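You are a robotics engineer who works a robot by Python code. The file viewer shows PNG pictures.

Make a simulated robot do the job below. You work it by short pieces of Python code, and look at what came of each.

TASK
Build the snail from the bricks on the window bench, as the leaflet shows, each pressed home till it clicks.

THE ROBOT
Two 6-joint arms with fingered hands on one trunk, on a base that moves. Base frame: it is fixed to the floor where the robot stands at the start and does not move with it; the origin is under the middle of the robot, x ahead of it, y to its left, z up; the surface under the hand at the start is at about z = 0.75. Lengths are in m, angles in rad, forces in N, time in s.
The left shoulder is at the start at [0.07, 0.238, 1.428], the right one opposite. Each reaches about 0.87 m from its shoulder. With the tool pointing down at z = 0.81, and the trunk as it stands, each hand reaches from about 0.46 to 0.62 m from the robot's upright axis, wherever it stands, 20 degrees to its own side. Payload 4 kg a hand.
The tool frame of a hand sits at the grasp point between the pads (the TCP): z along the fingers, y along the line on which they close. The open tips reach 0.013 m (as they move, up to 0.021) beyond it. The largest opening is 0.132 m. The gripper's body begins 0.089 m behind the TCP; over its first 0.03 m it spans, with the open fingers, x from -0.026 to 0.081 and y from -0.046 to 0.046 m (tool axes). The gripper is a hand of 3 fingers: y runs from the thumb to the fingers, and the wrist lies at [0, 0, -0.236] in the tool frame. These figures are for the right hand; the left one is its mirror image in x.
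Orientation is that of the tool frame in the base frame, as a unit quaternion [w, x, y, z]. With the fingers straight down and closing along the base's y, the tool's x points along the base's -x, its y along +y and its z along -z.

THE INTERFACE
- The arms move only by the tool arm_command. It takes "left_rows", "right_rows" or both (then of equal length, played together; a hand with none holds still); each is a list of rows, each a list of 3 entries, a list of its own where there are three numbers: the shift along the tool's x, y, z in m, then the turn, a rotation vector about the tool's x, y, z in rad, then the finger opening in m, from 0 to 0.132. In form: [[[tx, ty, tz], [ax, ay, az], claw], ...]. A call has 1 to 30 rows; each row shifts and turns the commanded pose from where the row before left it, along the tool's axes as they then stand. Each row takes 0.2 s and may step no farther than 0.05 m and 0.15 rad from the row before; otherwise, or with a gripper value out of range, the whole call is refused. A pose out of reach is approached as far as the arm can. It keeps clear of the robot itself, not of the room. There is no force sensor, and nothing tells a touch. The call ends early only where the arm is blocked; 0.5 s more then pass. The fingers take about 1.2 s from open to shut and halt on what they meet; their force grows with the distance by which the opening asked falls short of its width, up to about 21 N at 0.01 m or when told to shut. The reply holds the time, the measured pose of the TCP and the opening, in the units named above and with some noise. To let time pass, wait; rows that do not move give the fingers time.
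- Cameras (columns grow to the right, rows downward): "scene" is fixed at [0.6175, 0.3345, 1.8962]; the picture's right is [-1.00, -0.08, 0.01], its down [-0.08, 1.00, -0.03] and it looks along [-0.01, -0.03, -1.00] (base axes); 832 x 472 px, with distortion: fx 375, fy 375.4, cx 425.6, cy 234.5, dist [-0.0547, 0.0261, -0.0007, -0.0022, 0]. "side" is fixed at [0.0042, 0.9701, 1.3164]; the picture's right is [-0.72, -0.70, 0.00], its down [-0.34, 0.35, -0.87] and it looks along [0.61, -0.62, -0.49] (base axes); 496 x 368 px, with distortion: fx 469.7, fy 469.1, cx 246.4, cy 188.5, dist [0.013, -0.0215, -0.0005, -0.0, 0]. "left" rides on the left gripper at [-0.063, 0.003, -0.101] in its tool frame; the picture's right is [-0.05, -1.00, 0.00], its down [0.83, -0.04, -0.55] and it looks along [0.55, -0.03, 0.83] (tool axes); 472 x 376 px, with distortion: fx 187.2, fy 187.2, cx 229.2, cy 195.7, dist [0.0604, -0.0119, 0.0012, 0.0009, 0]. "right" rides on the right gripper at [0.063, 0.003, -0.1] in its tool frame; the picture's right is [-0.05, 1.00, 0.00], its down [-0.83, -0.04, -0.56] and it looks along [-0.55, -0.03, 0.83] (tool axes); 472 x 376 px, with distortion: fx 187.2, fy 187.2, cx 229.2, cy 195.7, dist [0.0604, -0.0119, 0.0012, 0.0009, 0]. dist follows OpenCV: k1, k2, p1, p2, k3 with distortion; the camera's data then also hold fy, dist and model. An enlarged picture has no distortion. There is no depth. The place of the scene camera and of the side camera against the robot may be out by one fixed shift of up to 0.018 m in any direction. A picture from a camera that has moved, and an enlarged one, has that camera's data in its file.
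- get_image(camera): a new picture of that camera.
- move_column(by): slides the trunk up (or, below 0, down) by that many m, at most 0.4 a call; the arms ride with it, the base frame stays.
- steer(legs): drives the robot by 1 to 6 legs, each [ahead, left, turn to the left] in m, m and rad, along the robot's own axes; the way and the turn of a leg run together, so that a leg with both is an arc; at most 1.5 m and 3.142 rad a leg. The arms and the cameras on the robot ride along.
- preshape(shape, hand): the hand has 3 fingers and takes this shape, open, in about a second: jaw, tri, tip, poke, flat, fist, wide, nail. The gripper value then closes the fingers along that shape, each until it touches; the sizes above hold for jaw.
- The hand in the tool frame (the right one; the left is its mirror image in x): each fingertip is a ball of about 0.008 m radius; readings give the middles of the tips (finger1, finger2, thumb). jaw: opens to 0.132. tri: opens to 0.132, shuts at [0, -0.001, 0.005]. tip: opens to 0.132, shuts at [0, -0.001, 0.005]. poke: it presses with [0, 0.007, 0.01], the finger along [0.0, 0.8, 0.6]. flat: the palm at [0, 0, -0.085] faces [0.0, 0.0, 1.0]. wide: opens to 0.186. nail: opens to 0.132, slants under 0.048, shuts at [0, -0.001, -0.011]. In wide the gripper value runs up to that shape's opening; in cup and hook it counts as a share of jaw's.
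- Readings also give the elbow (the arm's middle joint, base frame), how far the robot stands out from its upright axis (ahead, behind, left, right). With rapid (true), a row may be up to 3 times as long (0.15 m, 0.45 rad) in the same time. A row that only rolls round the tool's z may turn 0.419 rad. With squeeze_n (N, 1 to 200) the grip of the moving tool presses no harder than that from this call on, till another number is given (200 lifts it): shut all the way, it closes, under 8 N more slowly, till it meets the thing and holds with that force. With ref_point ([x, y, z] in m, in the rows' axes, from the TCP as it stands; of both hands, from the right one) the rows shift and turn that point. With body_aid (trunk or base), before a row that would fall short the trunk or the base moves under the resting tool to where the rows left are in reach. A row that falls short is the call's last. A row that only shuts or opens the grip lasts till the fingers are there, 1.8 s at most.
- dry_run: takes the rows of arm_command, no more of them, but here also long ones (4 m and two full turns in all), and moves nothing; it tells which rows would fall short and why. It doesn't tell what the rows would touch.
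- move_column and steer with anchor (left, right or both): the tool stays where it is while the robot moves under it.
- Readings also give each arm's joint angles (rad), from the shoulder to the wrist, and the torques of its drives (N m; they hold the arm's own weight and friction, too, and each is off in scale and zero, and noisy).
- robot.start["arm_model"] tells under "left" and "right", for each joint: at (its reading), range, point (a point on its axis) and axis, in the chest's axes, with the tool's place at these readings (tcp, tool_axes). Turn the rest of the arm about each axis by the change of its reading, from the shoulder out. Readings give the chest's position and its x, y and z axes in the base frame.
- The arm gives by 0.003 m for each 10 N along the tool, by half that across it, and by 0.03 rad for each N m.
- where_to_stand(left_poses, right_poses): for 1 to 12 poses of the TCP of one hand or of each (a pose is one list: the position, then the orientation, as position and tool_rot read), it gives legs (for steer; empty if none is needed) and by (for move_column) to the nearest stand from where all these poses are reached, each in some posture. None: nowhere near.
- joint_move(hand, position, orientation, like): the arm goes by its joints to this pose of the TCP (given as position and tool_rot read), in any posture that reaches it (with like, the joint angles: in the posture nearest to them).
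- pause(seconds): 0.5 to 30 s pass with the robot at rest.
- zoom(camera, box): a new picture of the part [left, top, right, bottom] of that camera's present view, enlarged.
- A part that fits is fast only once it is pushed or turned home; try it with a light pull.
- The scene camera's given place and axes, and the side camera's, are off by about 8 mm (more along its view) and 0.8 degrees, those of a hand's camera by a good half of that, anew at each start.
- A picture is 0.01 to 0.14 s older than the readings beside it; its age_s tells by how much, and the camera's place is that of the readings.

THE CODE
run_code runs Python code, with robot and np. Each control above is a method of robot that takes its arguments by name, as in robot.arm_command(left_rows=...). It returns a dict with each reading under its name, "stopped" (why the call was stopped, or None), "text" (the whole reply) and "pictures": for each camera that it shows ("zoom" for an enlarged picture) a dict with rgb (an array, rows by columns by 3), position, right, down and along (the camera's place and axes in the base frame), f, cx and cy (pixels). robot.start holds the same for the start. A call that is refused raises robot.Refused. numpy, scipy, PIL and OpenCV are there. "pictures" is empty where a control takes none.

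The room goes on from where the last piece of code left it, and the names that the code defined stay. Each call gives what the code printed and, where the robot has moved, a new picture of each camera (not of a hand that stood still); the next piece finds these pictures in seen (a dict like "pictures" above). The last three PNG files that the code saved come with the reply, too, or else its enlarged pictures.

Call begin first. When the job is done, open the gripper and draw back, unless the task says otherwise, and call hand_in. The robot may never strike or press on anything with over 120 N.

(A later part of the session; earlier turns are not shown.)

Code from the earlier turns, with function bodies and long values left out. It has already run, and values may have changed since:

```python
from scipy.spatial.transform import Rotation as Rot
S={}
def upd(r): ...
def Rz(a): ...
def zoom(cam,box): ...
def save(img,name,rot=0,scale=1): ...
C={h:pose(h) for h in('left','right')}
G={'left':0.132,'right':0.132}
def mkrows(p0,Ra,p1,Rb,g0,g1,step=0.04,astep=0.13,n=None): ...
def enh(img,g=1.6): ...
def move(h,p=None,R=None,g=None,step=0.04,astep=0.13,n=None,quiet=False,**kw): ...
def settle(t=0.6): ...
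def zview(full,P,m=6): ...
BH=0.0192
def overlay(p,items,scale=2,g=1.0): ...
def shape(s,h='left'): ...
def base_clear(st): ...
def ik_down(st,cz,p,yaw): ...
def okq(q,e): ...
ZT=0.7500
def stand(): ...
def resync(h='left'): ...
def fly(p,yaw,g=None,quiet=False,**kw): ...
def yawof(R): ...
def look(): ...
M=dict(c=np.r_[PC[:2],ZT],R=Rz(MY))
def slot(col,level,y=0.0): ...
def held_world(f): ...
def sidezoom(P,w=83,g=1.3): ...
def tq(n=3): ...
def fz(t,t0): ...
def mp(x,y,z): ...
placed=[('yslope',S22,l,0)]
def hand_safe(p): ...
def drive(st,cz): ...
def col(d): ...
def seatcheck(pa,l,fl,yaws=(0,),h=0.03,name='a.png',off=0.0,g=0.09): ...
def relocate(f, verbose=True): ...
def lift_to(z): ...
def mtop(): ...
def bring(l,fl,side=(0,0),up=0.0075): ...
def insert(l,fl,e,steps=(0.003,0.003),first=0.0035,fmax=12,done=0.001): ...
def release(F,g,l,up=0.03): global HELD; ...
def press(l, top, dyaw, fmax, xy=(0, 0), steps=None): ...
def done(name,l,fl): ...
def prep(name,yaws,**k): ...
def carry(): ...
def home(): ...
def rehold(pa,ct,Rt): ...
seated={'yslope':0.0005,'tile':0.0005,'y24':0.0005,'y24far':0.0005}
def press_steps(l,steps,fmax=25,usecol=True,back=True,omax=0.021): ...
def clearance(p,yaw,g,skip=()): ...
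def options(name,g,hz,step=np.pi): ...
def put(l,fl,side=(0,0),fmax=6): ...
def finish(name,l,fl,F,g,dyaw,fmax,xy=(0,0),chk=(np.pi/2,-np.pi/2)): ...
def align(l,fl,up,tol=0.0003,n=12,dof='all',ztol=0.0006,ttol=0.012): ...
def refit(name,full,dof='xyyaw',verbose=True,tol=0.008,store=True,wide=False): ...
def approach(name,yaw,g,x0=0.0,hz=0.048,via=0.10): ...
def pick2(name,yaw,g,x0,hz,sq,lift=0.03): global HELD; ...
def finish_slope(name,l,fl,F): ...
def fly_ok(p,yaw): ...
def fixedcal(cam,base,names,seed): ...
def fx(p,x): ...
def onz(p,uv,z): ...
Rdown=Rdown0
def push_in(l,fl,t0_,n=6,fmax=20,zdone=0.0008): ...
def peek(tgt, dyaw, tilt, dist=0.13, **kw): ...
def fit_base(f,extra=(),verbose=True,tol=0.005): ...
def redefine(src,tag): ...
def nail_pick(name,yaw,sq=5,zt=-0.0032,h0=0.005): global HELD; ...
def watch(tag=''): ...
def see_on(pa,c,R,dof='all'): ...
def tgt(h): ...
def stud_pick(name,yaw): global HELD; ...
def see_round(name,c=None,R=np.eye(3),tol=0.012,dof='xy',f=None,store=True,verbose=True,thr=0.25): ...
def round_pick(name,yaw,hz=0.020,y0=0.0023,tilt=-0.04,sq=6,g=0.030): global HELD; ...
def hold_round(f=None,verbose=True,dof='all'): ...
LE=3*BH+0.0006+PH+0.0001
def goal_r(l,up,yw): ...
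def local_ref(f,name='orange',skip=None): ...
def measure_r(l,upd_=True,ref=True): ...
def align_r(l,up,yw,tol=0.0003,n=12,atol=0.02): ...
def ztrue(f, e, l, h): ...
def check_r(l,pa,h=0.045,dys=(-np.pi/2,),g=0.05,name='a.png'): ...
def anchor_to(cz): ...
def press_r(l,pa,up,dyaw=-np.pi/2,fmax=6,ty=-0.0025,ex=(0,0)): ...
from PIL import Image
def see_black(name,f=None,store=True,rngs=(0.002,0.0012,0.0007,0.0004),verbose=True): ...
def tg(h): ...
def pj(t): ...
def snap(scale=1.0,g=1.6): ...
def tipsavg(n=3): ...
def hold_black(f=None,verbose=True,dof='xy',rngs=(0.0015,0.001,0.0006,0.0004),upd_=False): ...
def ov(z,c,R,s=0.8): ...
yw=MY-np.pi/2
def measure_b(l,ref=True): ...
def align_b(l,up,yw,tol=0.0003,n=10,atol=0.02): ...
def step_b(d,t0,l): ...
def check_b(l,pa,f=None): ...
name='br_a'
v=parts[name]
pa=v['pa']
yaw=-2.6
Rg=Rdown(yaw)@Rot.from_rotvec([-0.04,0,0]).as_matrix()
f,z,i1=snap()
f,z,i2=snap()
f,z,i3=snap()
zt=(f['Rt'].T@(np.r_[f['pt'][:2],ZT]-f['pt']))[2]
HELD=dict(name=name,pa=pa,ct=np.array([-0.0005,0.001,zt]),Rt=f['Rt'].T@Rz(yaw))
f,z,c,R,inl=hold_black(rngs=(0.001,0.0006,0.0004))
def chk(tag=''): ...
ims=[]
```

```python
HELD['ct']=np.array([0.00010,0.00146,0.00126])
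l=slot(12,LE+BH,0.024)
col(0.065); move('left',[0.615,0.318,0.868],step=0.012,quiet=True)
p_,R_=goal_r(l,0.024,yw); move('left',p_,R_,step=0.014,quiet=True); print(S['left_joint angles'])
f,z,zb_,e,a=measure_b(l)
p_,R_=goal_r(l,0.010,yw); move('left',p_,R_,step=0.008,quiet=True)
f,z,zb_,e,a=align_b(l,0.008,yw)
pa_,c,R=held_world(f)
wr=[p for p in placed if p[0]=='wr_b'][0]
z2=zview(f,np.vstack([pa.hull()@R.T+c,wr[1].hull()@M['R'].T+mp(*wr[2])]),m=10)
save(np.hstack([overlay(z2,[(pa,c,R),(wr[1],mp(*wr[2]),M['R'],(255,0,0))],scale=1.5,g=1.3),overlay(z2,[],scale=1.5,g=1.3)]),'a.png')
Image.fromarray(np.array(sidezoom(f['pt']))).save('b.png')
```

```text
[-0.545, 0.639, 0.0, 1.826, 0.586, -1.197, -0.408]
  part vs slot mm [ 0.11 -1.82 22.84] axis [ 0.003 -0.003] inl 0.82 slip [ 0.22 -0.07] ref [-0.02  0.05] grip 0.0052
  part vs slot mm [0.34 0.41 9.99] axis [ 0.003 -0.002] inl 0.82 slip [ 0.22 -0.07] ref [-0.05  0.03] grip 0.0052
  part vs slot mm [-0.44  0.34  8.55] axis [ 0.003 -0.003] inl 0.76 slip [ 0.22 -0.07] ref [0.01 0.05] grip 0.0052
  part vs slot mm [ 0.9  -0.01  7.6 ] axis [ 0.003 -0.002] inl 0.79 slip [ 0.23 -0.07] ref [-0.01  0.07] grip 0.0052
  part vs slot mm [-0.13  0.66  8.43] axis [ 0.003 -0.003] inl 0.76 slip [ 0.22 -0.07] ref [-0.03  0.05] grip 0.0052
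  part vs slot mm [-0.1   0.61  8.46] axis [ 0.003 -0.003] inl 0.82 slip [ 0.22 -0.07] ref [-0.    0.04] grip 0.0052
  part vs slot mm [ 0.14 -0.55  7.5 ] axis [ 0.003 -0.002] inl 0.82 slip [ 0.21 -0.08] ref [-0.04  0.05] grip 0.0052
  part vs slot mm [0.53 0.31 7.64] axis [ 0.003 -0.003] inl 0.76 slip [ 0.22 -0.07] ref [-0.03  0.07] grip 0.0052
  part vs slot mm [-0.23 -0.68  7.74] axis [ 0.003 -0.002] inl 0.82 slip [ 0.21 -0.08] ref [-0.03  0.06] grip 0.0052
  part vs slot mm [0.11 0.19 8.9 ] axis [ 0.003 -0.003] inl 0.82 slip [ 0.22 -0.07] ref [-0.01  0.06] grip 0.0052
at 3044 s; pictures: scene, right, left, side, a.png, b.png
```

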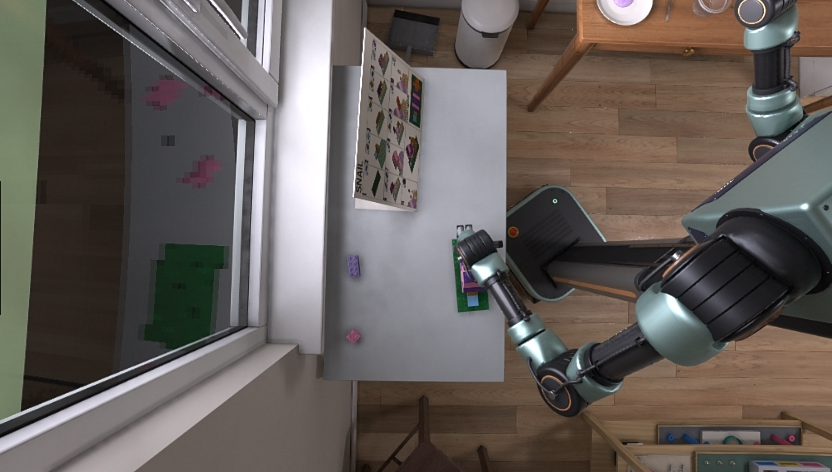

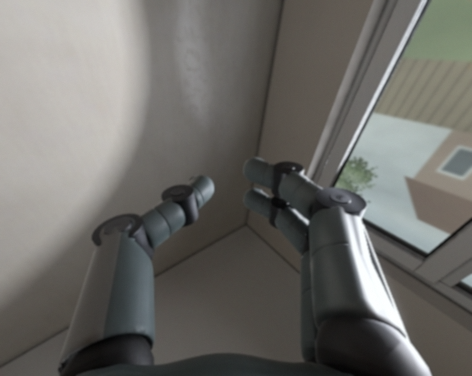

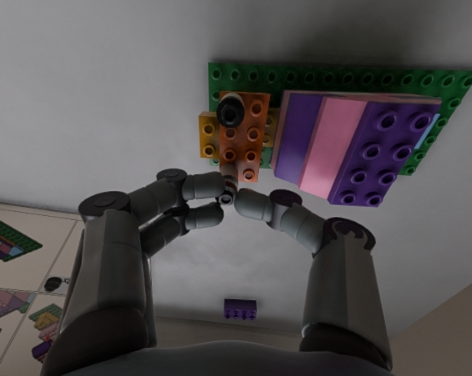

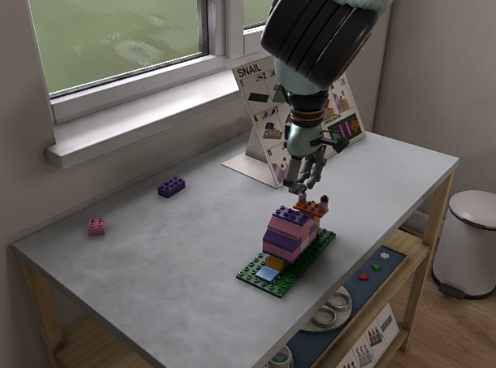

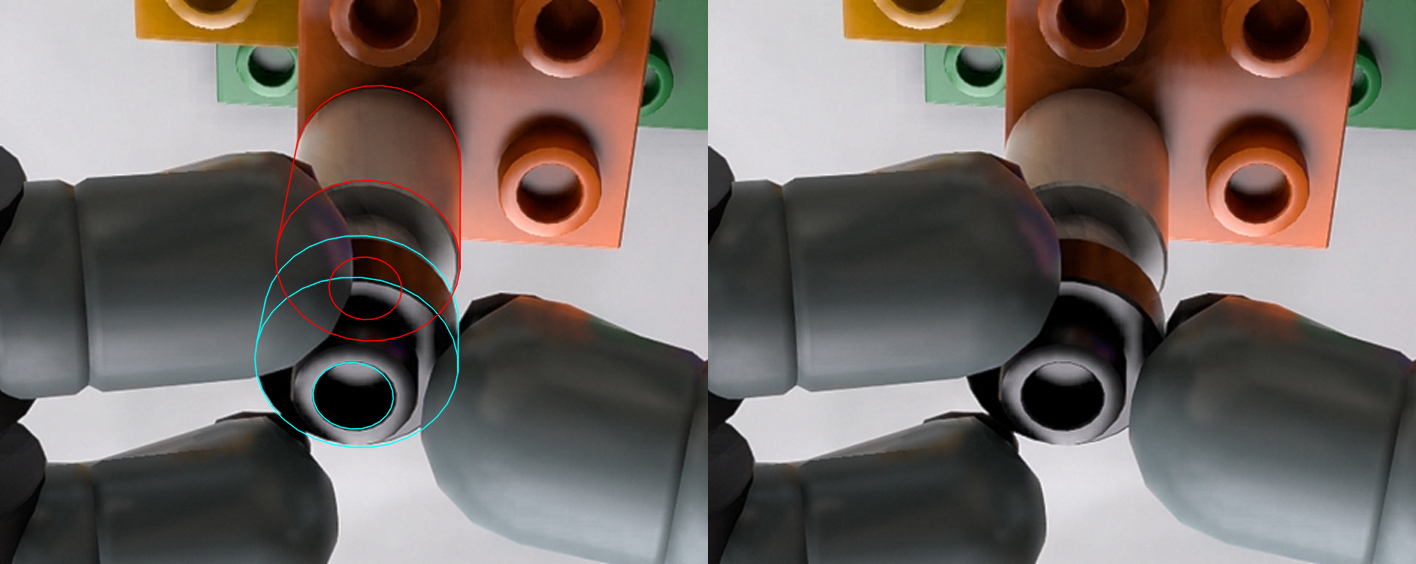

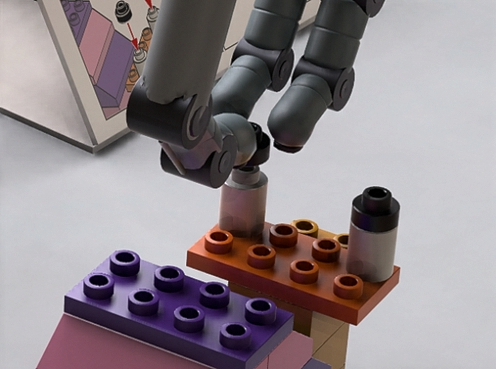

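```python
t0=tq(2); ims=[]
for d in (0.004,0.0015,0.001,0.001,0.001,0.001,0.001,0.001):
    f,z,c,R,e,sl=step_b(d,t0,l); ims.append(overlay(z,[(pa,c,R)],scale=0.8,g=1.5))
    if np.abs(sl[:2]).max()>0.0013 or fz(tq(1),t0)>6 or e[2]<0.0001: break
while len(ims)%4: ims.append(ims[0]*0)
save(np.vstack([np.hstack(ims[i:i+4]) for i in range(0,len(ims),4)]),'a.png')
Image.fromarray(np.array(sidezoom(f['pt']))).save('b.png')
```

```text
part(if no slip) [-0.51 -0.22  4.66] slip [ 0.19 -0.11] inl 0.82 F 0.1 grip 0.0052 [[-0.0118, 0.0113, -0.0113], [0.0128, 0.011, -0.0117], [0.0, -0.0123, -0.0123]]
  part(if no slip) [-0.08 -0.19  3.39] slip [ 0.29 -0.22] inl 0.84 F 1.7 grip 0.0053 [[-0.0118, 0.0113, -0.0113], [0.0128, 0.011, -0.0117], [0.0, -0.0123, -0.0123]]
  part(if no slip) [-0.01 -0.16  3.12] slip [ 0.37 -0.35] inl 0.79 F 2.1 grip 0.0056 [[-0.0118, 0.0113, -0.0113], [0.0128, 0.011, -0.0117], [0.0, -0.0123, -0.0123]]
  part(if no slip) [-0.06 -0.17  2.49] slip [ 0.47 -0.65] inl 0.62 F 4.1 grip 0.0057 [[-0.0115, 0.0097, -0.0119], [0.0128, 0.011, -0.0117], [0.0, -0.0123, -0.0123]]
  part(if no slip) [ 0.   -0.17  1.24] slip [ 0.45 -0.69] inl 0.69 F 4.3 grip 0.0061 [[-0.0115, 0.0097, -0.0119], [0.0128, 0.011, -0.0117], [0.0, -0.0123, -0.0123]]
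  part(if no slip) [0.01 0.   0.26] slip [ 0.45 -0.49] inl 0.77 F 2.5 grip 0.0061 [[-0.0116, 0.0096, -0.0113], [0.0128, 0.011, -0.0117], [0.0, -0.0123, -0.0123]]
  part(if no slip) [ 0.13 -0.11 -0.06] slip [ 0.58 -0.33] inl 0.83 F 3.5 grip 0.0061 [[-0.0123, 0.0104, -0.0103], [0.0128, 0.011, -0.0117], [0.0, -0.0123, -0.0123]]
at 3064 s; pictures: scene, right, left, side, a.png, b.png
```

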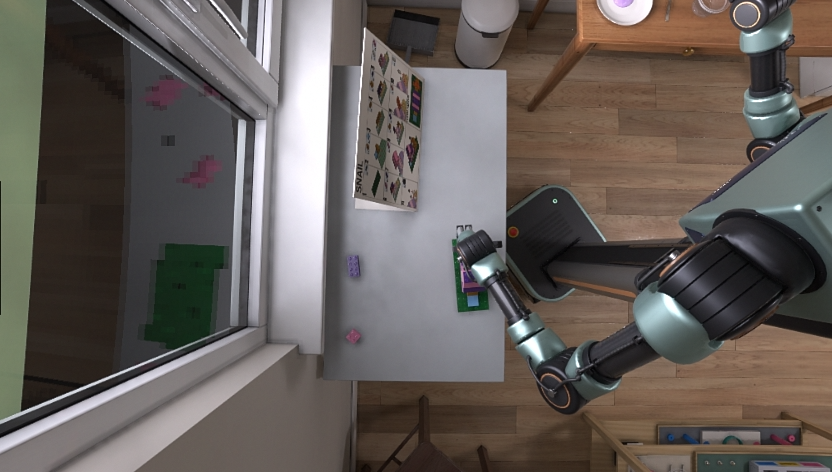

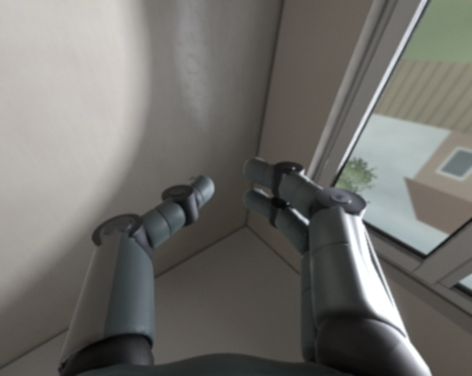

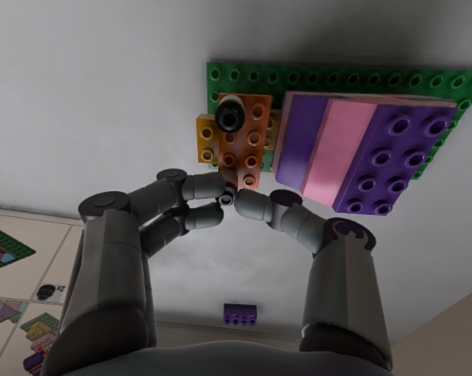

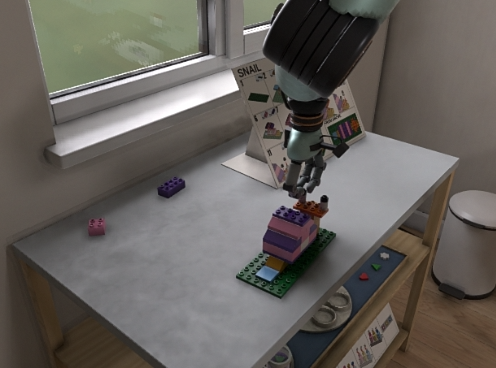

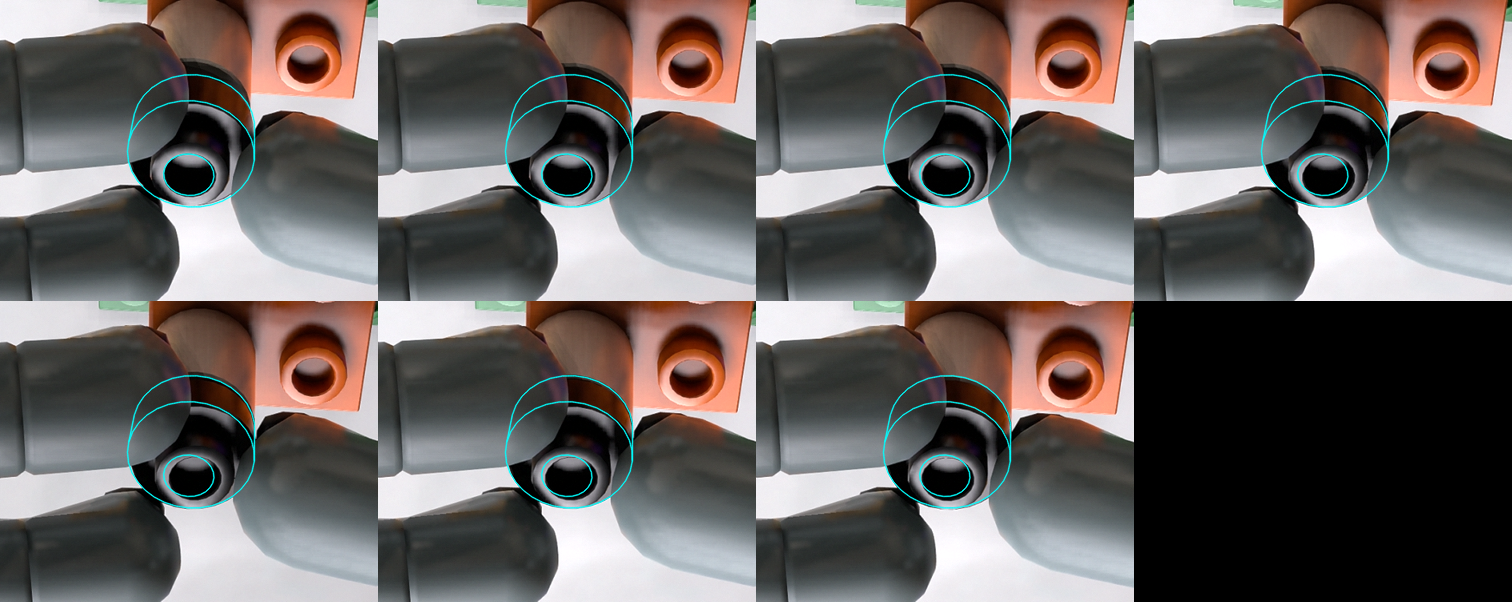

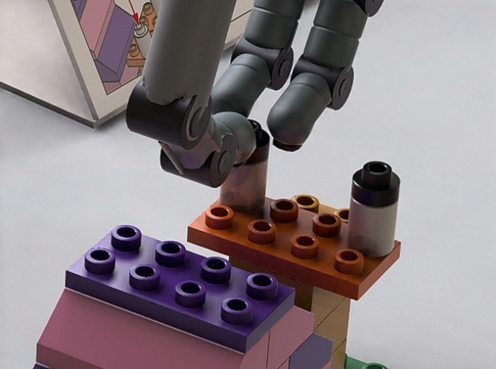

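```python
f,z,c,R,e,sl=step_b(0.001,t0,l)
col(0.002); move('left',g=0.012,quiet=True); settle(0.5); move('left',g=0.024,quiet=True); settle(0.5)
col(0.012); HELD=None; done('br_a',l,0)
col(0.015)
f,z,c=check_b(l,pa)
save(np.hstack([overlay(z,[(pa,c,M['R'])],scale=1.5,g=1.4),overlay(z,[],scale=1.5,g=1.4)]),'a.png')
Image.fromarray(np.array(sidezoom(mp(0.088,0,0.085)))).resize((992,738),Image.BICUBIC).save('b.png')
print(M['c'],yawof(M['R']))
```

```text
part(if no slip) [-0.21 -0.14 -0.65] slip [0.79 0.18] inl 0.83 F 5.6 grip 0.0065 [[-0.0123, 0.0104, -0.0103], [0.0128, 0.011, -0.0117], [-0.0005, -0.0117, -0.013]]
  z by edges 0.08 inl 0.82
[0.4628 0.3879 0.7492] -1.3911686481829555
at 3072 s; pictures: scene, right, left, side, a.png, b.png
```

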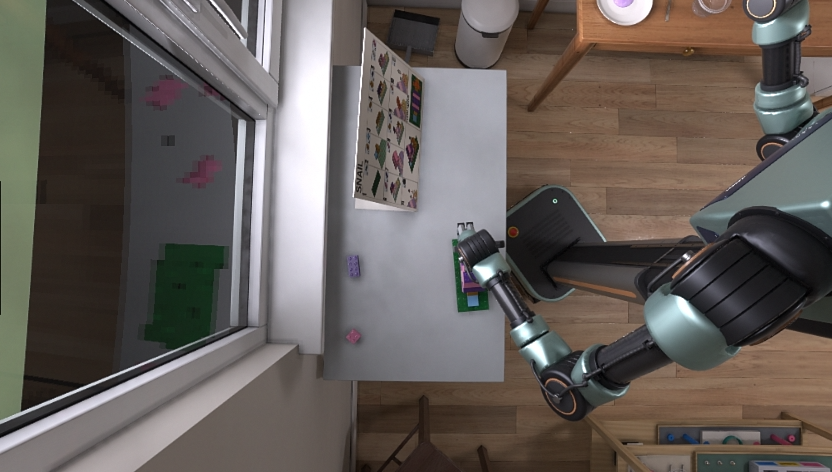

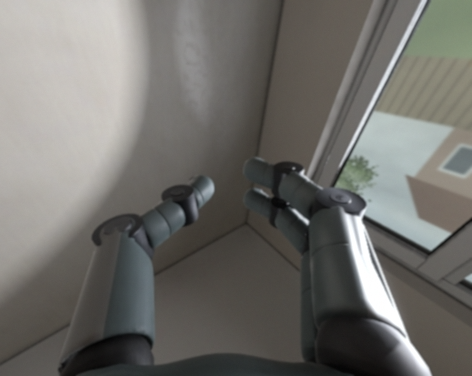

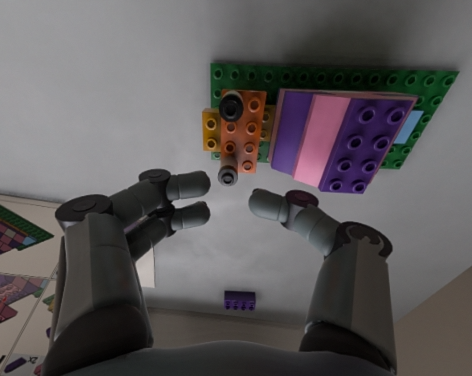

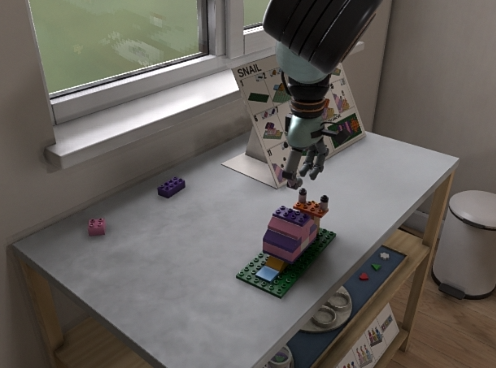

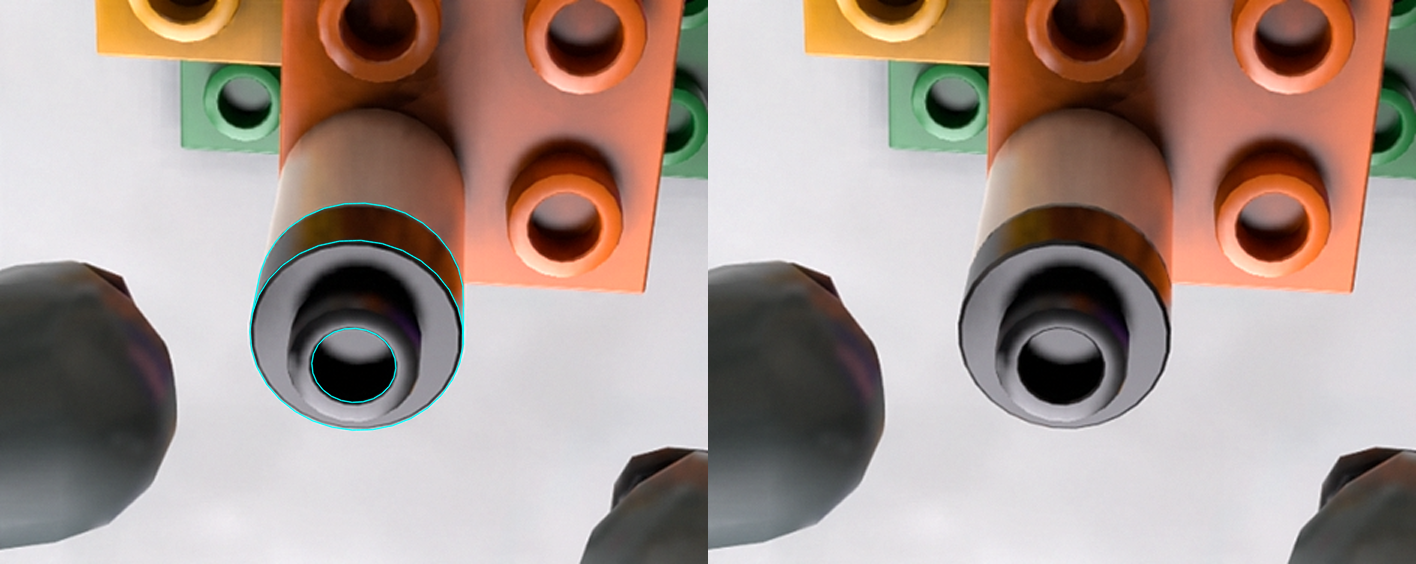

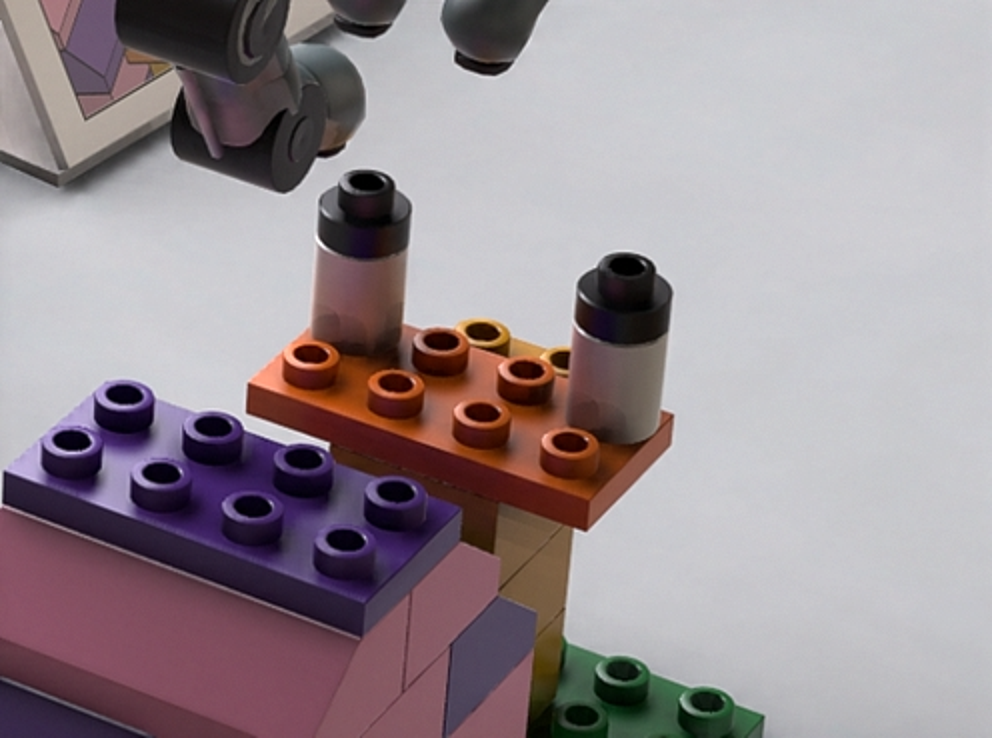

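```python
seated['br_a']=0.0
col(0.04); fly([0.55,0.33,0.925],-2.6,step=0.02,quiet=True); print(S['left_joint angles'],S['chest position'])
st=(-0.03,0.10,-0.3); x,y,h=stand()
for nm,mid in (('tr',(st[0],st[1],h)),('rt',(x,y,st[2]))):
    path=[np.array(a)+(np.array(b)-a)*s_ for a,b in(((x,y,h),mid),(mid,st)) for s_ in np.linspace(0,1,8)]
    print(nm,round(min(base_clear(s_) for s_ in path),3),all(okq(*ik_down(s_,S['chest position'][2],[0.55,0.33,0.925],-2.6)) for s_ in path))
im=sidezoom(mp(0,0,0.05),w=150,g=1.4); Image.fromarray(np.array(im)).resize((992,738),Image.BICUBIC).save('a.png')
im1=sidezoom(mp(-0.05,0,0.03),g=1.5); im2=sidezoom(mp(0.04,-0.02,0.04),g=1.5)
Image.fromarray(np.hstack([im1,im2])).resize((1488,553),Image.BICUBIC).save('b.png')
```

```text
[-0.478, 0.75, 0.0, 1.705, 0.717, -1.196, -0.089] [0.0369, 0.2385, 1.4915]
tr 0.036 False
rt 0.034 True
at 3074 s; pictures: scene, right, left, side, a.png, b.png
```

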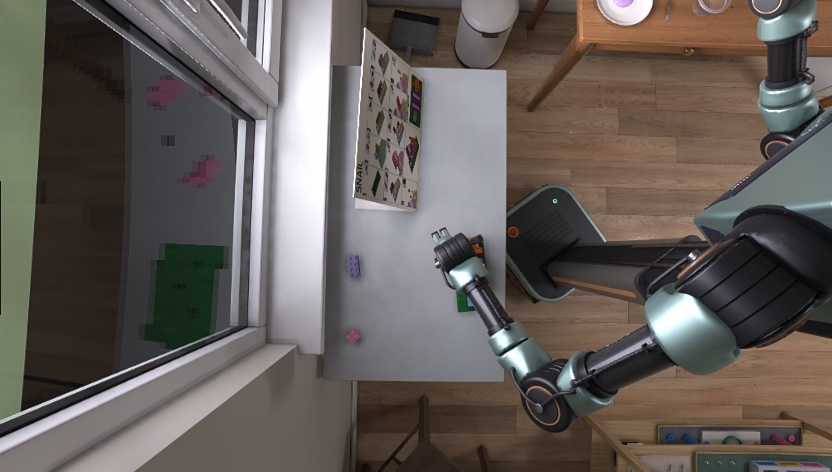

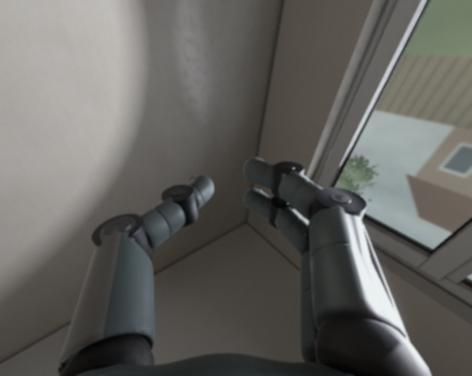

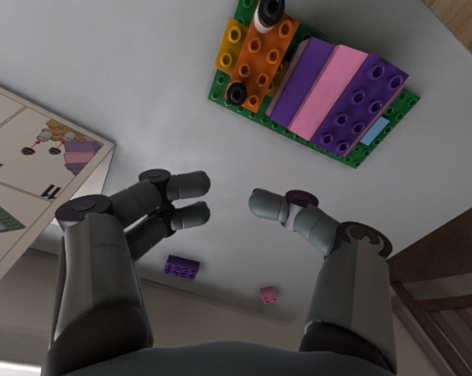

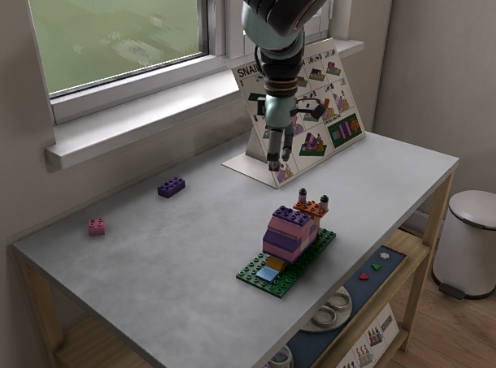

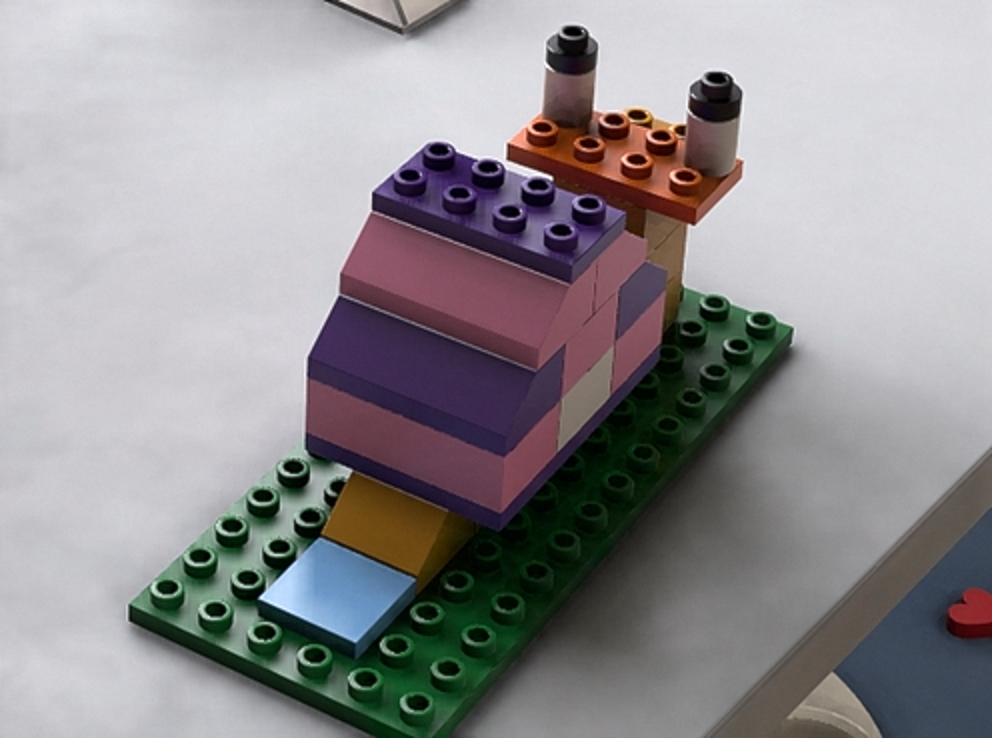

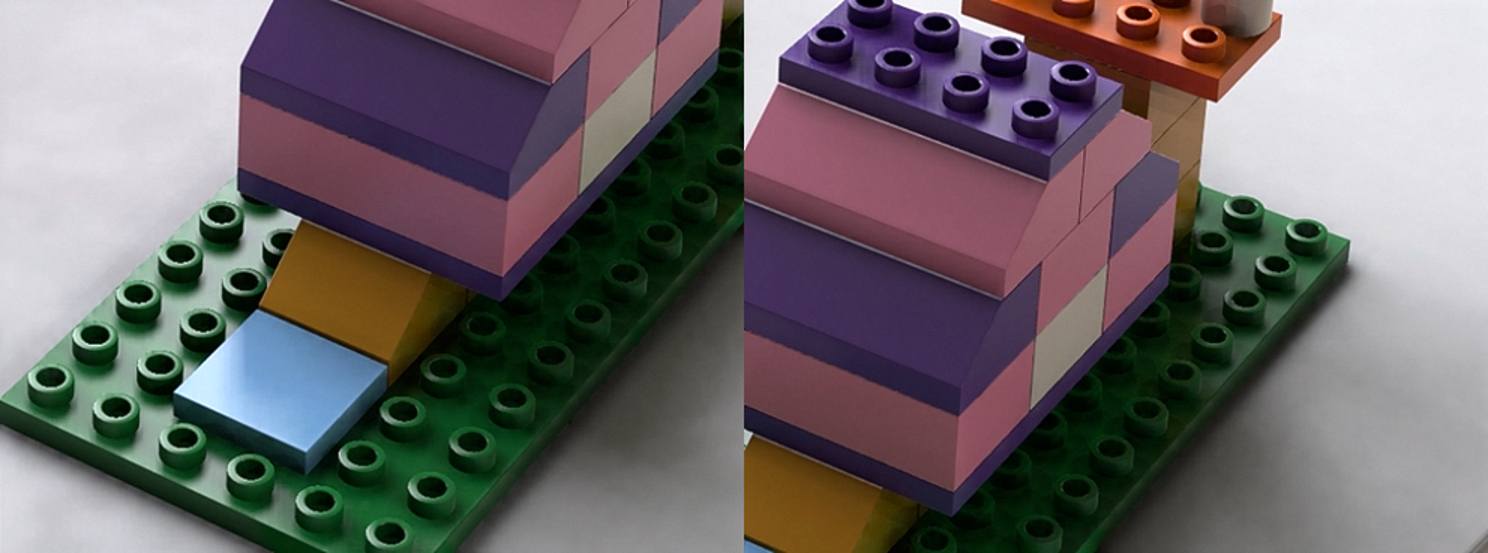

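```python
x,y,h=stand(); e=Rz(h).T@np.array([-0.025,0,0])
r=upd(robot.steer(legs=[[float(e[0]),float(e[1]),0.0],[0.0,0.0,float(st[2]-h)]],anchor='left')); print(r['stopped'],stand()); resync(); assert not r['stopped']
x,y,h=stand(); e=Rz(h).T@np.array([st[0]-x,st[1]-y,0])
r=upd(robot.steer(legs=[[float(e[0]),float(e[1]),0.0]],anchor='left')); print(r['stopped'],stand()); resync(); assert not r['stopped']
anchor_to(1.42); print(C['left'][0],S['left_joint angles'])
fly([0.47,0.45,0.93],-2.9,step=0.03,quiet=True)
ims=[]
for b in ([228,35,372,142],[250,110,330,169],[298,95,378,154]):
    ims.append(enh(zoom('side',b)['rgb'],1.6))
Image.fromarray(ims[0]).resize((992,736),Image.BICUBIC).save('a.png')
Image.fromarray(np.hstack([i[:366] for i in ims[1:]])).resize((1488,549),Image.BICUBIC).save('b.png')
import os; print(sorted(x for x in os.listdir('.') if x.endswith('.png')))
```

```text
None (0.0118, 0.2393, -0.291)
None (-0.0353, 0.0994, -0.292)
[0.5501 0.3307 0.8961] [0.258, 0.384, 0.0, 1.356, 0.377, -1.635, -0.806]
['a.png', 'b.png', 'c.png']
at 3088 s; pictures: scene, right, left, side, a.png, b.png
```

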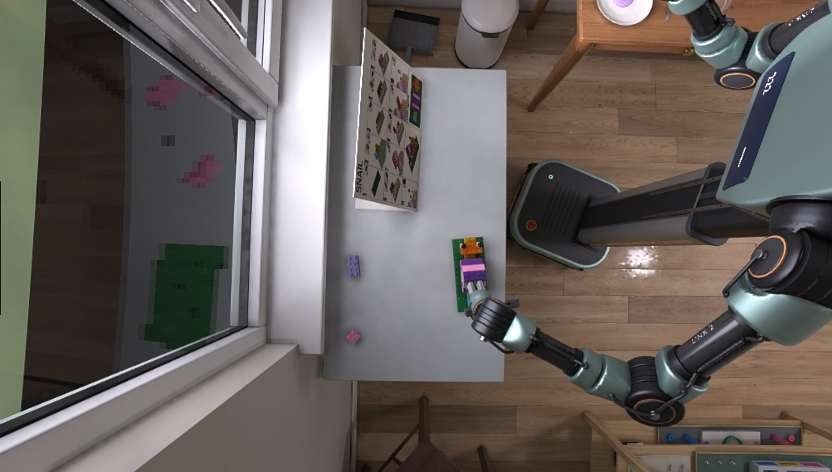

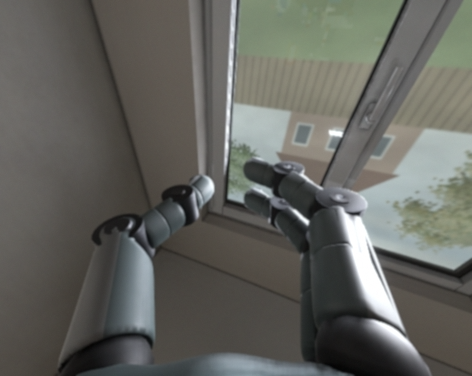

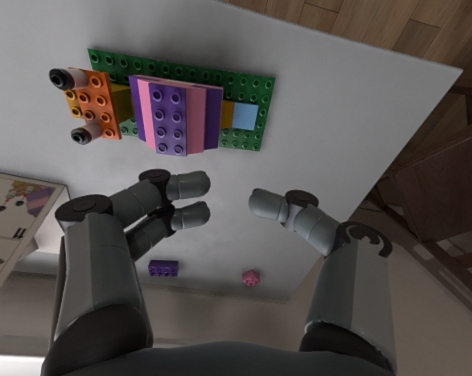

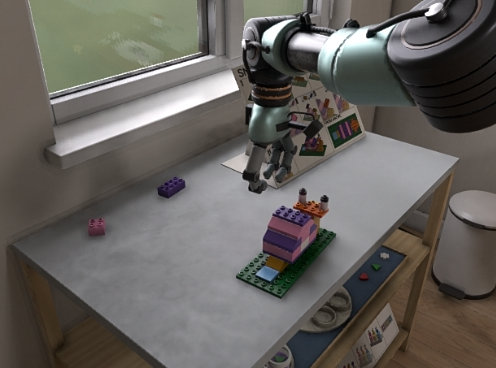

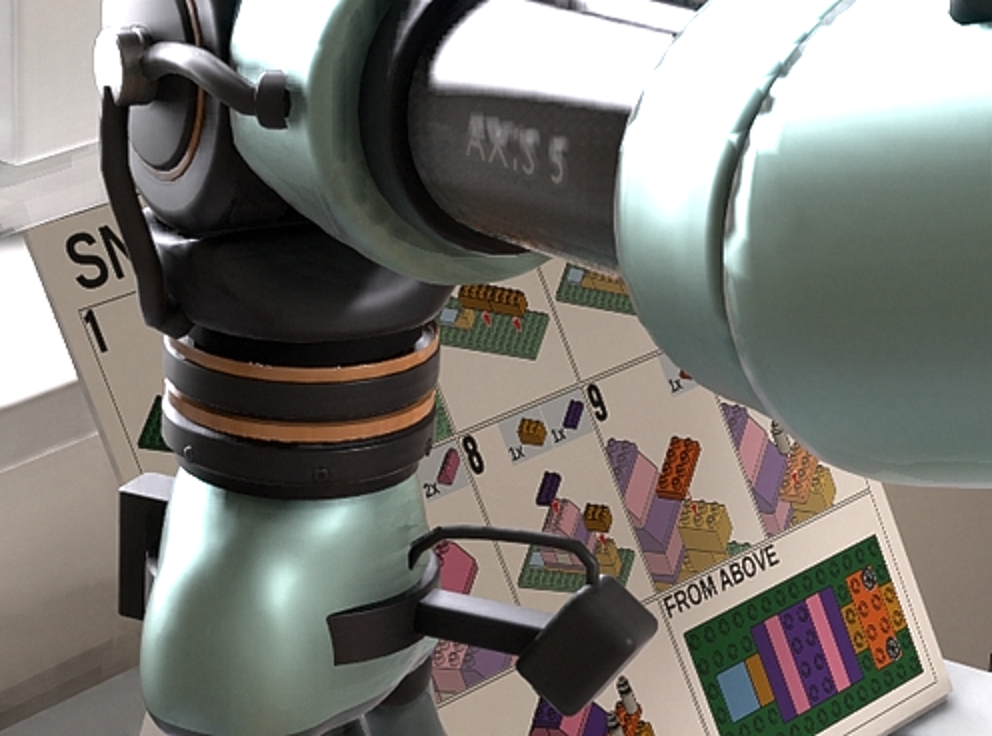

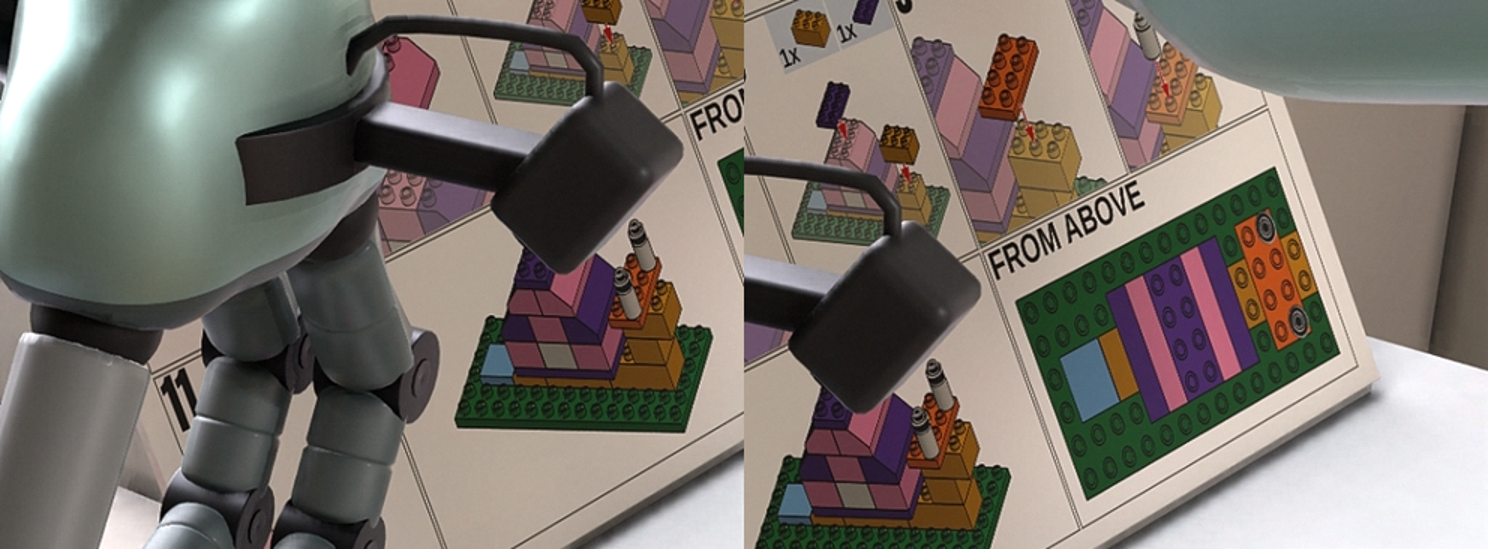

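```python
lift_to(0.95); shape('jaw'); resync()
for tilt in (0.5,0.7,-0.5):
    p,R,d,cp=peek(np.array([0.02,-0.02,0.045]),-np.pi/2,tilt,dist=0.23); print(tilt,np.round(p,3),np.round(d,2),np.round(cp,3),'wrist',np.round(p+R@[0,0,-0.236],3))
p,R,d,cp=peek(np.array([0.02,-0.02,0.045]),-np.pi/2,0.7,dist=0.23)
p0,Ra=C['left']; mid=np.array([p[0],p[1],0.93])
rows=mkrows(p0,Ra,mid,R,G['left'],G['left'])+mkrows(mid,R,p,R,G['left'],G['left'])
print(len(rows),robot.dry_run(left_rows=rows[:30])['text'][:600]); print(stand(),S['chest position'],S['left_joint angles'])
```

```text
0.5 [0.35  0.343 0.843] [ 0.86  0.19 -0.46] [0.249 0.322 0.901] wrist [0.239 0.323 1.05 ]
0.7 [0.343 0.342 0.822] [ 0.93  0.2  -0.28] [0.232 0.319 0.859] wrist [0.193 0.315 1.003]
-0.5 [0.435 0.359 0.904] [ 0.08  0.04 -0.99] [0.429 0.354 1.022] wrist [0.547 0.379 1.111]
9 every row is in reach
left fingertips at the last pose, as now bent (base frame): [[0.351, 0.27, 0.81], [0.369, 0.273, 0.826], [0.333, 0.418, 0.819]]
(-0.0354, 0.0995, -0.292) [-0.0322, 0.0996, 1.4232] [-0.192, 0.955, 0.0, 1.735, 0.934, -1.475, -0.899]
at 3090 s; pictures: scene, left, side
```

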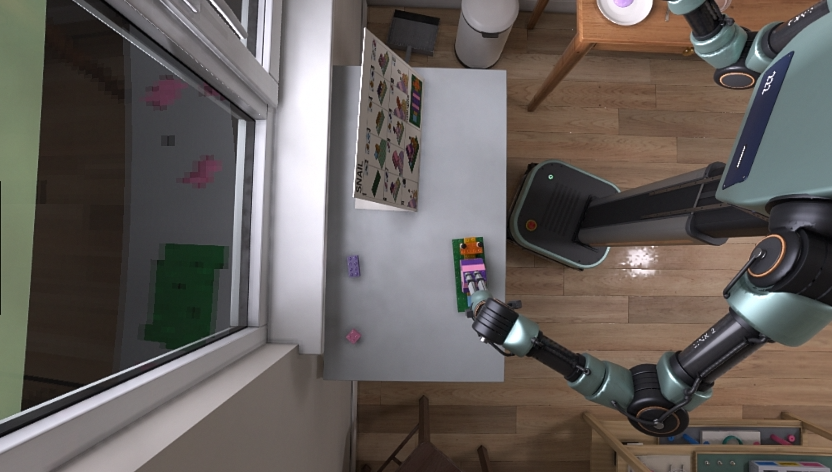

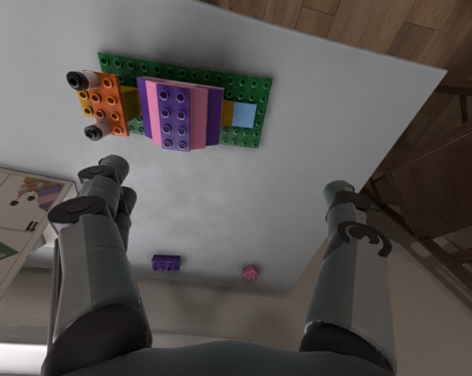

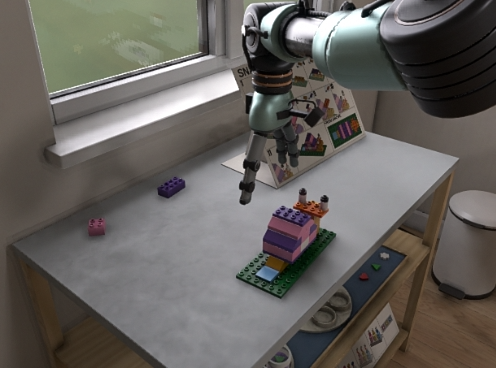

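```python
mid=np.array([p[0],p[1],0.94])
r=move('left',mid,R,step=0.02,astep=0.08); assert not r['bad']
r=move('left',p,R,step=0.015); f=look()
def box3(lo,hi): return np.array([mp(x,y,z) for x in (lo[0],hi[0]) for y in (lo[1],hi[1]) for z in (lo[2],hi[2])])
za=zview(f,box3((-0.112,-0.048,0),(0.115,0.0,0.103)),m=4)
z1=zview(f,box3((0.045,-0.032,0.045),(0.115,0.032,0.103)),m=3)
z2=zview(f,box3((0.02,-0.032,0.0),(0.11,-0.016,0.055)),m=3)
z3=zview(f,box3((-0.10,-0.032,0.0),(-0.01,-0.016,0.055)),m=3)
z4=zview(f,box3((-0.05,-0.032,0.025),(0.05,-0.031,0.103)),m=3)
Image.fromarray(enh(za['rgb'],1.7)).resize((1180,940),Image.BICUBIC).save('a.png')
Image.fromarray(np.hstack([enh(z1['rgb'],1.8),enh(z4['rgb'],1.8)])).resize((1510,602),Image.BICUBIC).save('b.png')
Image.fromarray(np.hstack([enh(z2['rgb'],2.2),enh(z3['rgb'],2.2)])).resize((1510,602),Image.BICUBIC).save('c.png')
```

```text
left at [0.3422 0.3427 0.9388] err mm [-0.7  0.9 -1.2] rot err [ 0.004 -0.003  0.003] grip 0.1272 t 3092.9
left at [0.344  0.344  0.8221] err mm [ 1.1  2.2 -0. ] rot err [ 0.003 -0.003  0.   ] grip 0.1272 t 3095.5
at 3096 s; pictures: scene, left, side, a.png, b.png, c.png
```

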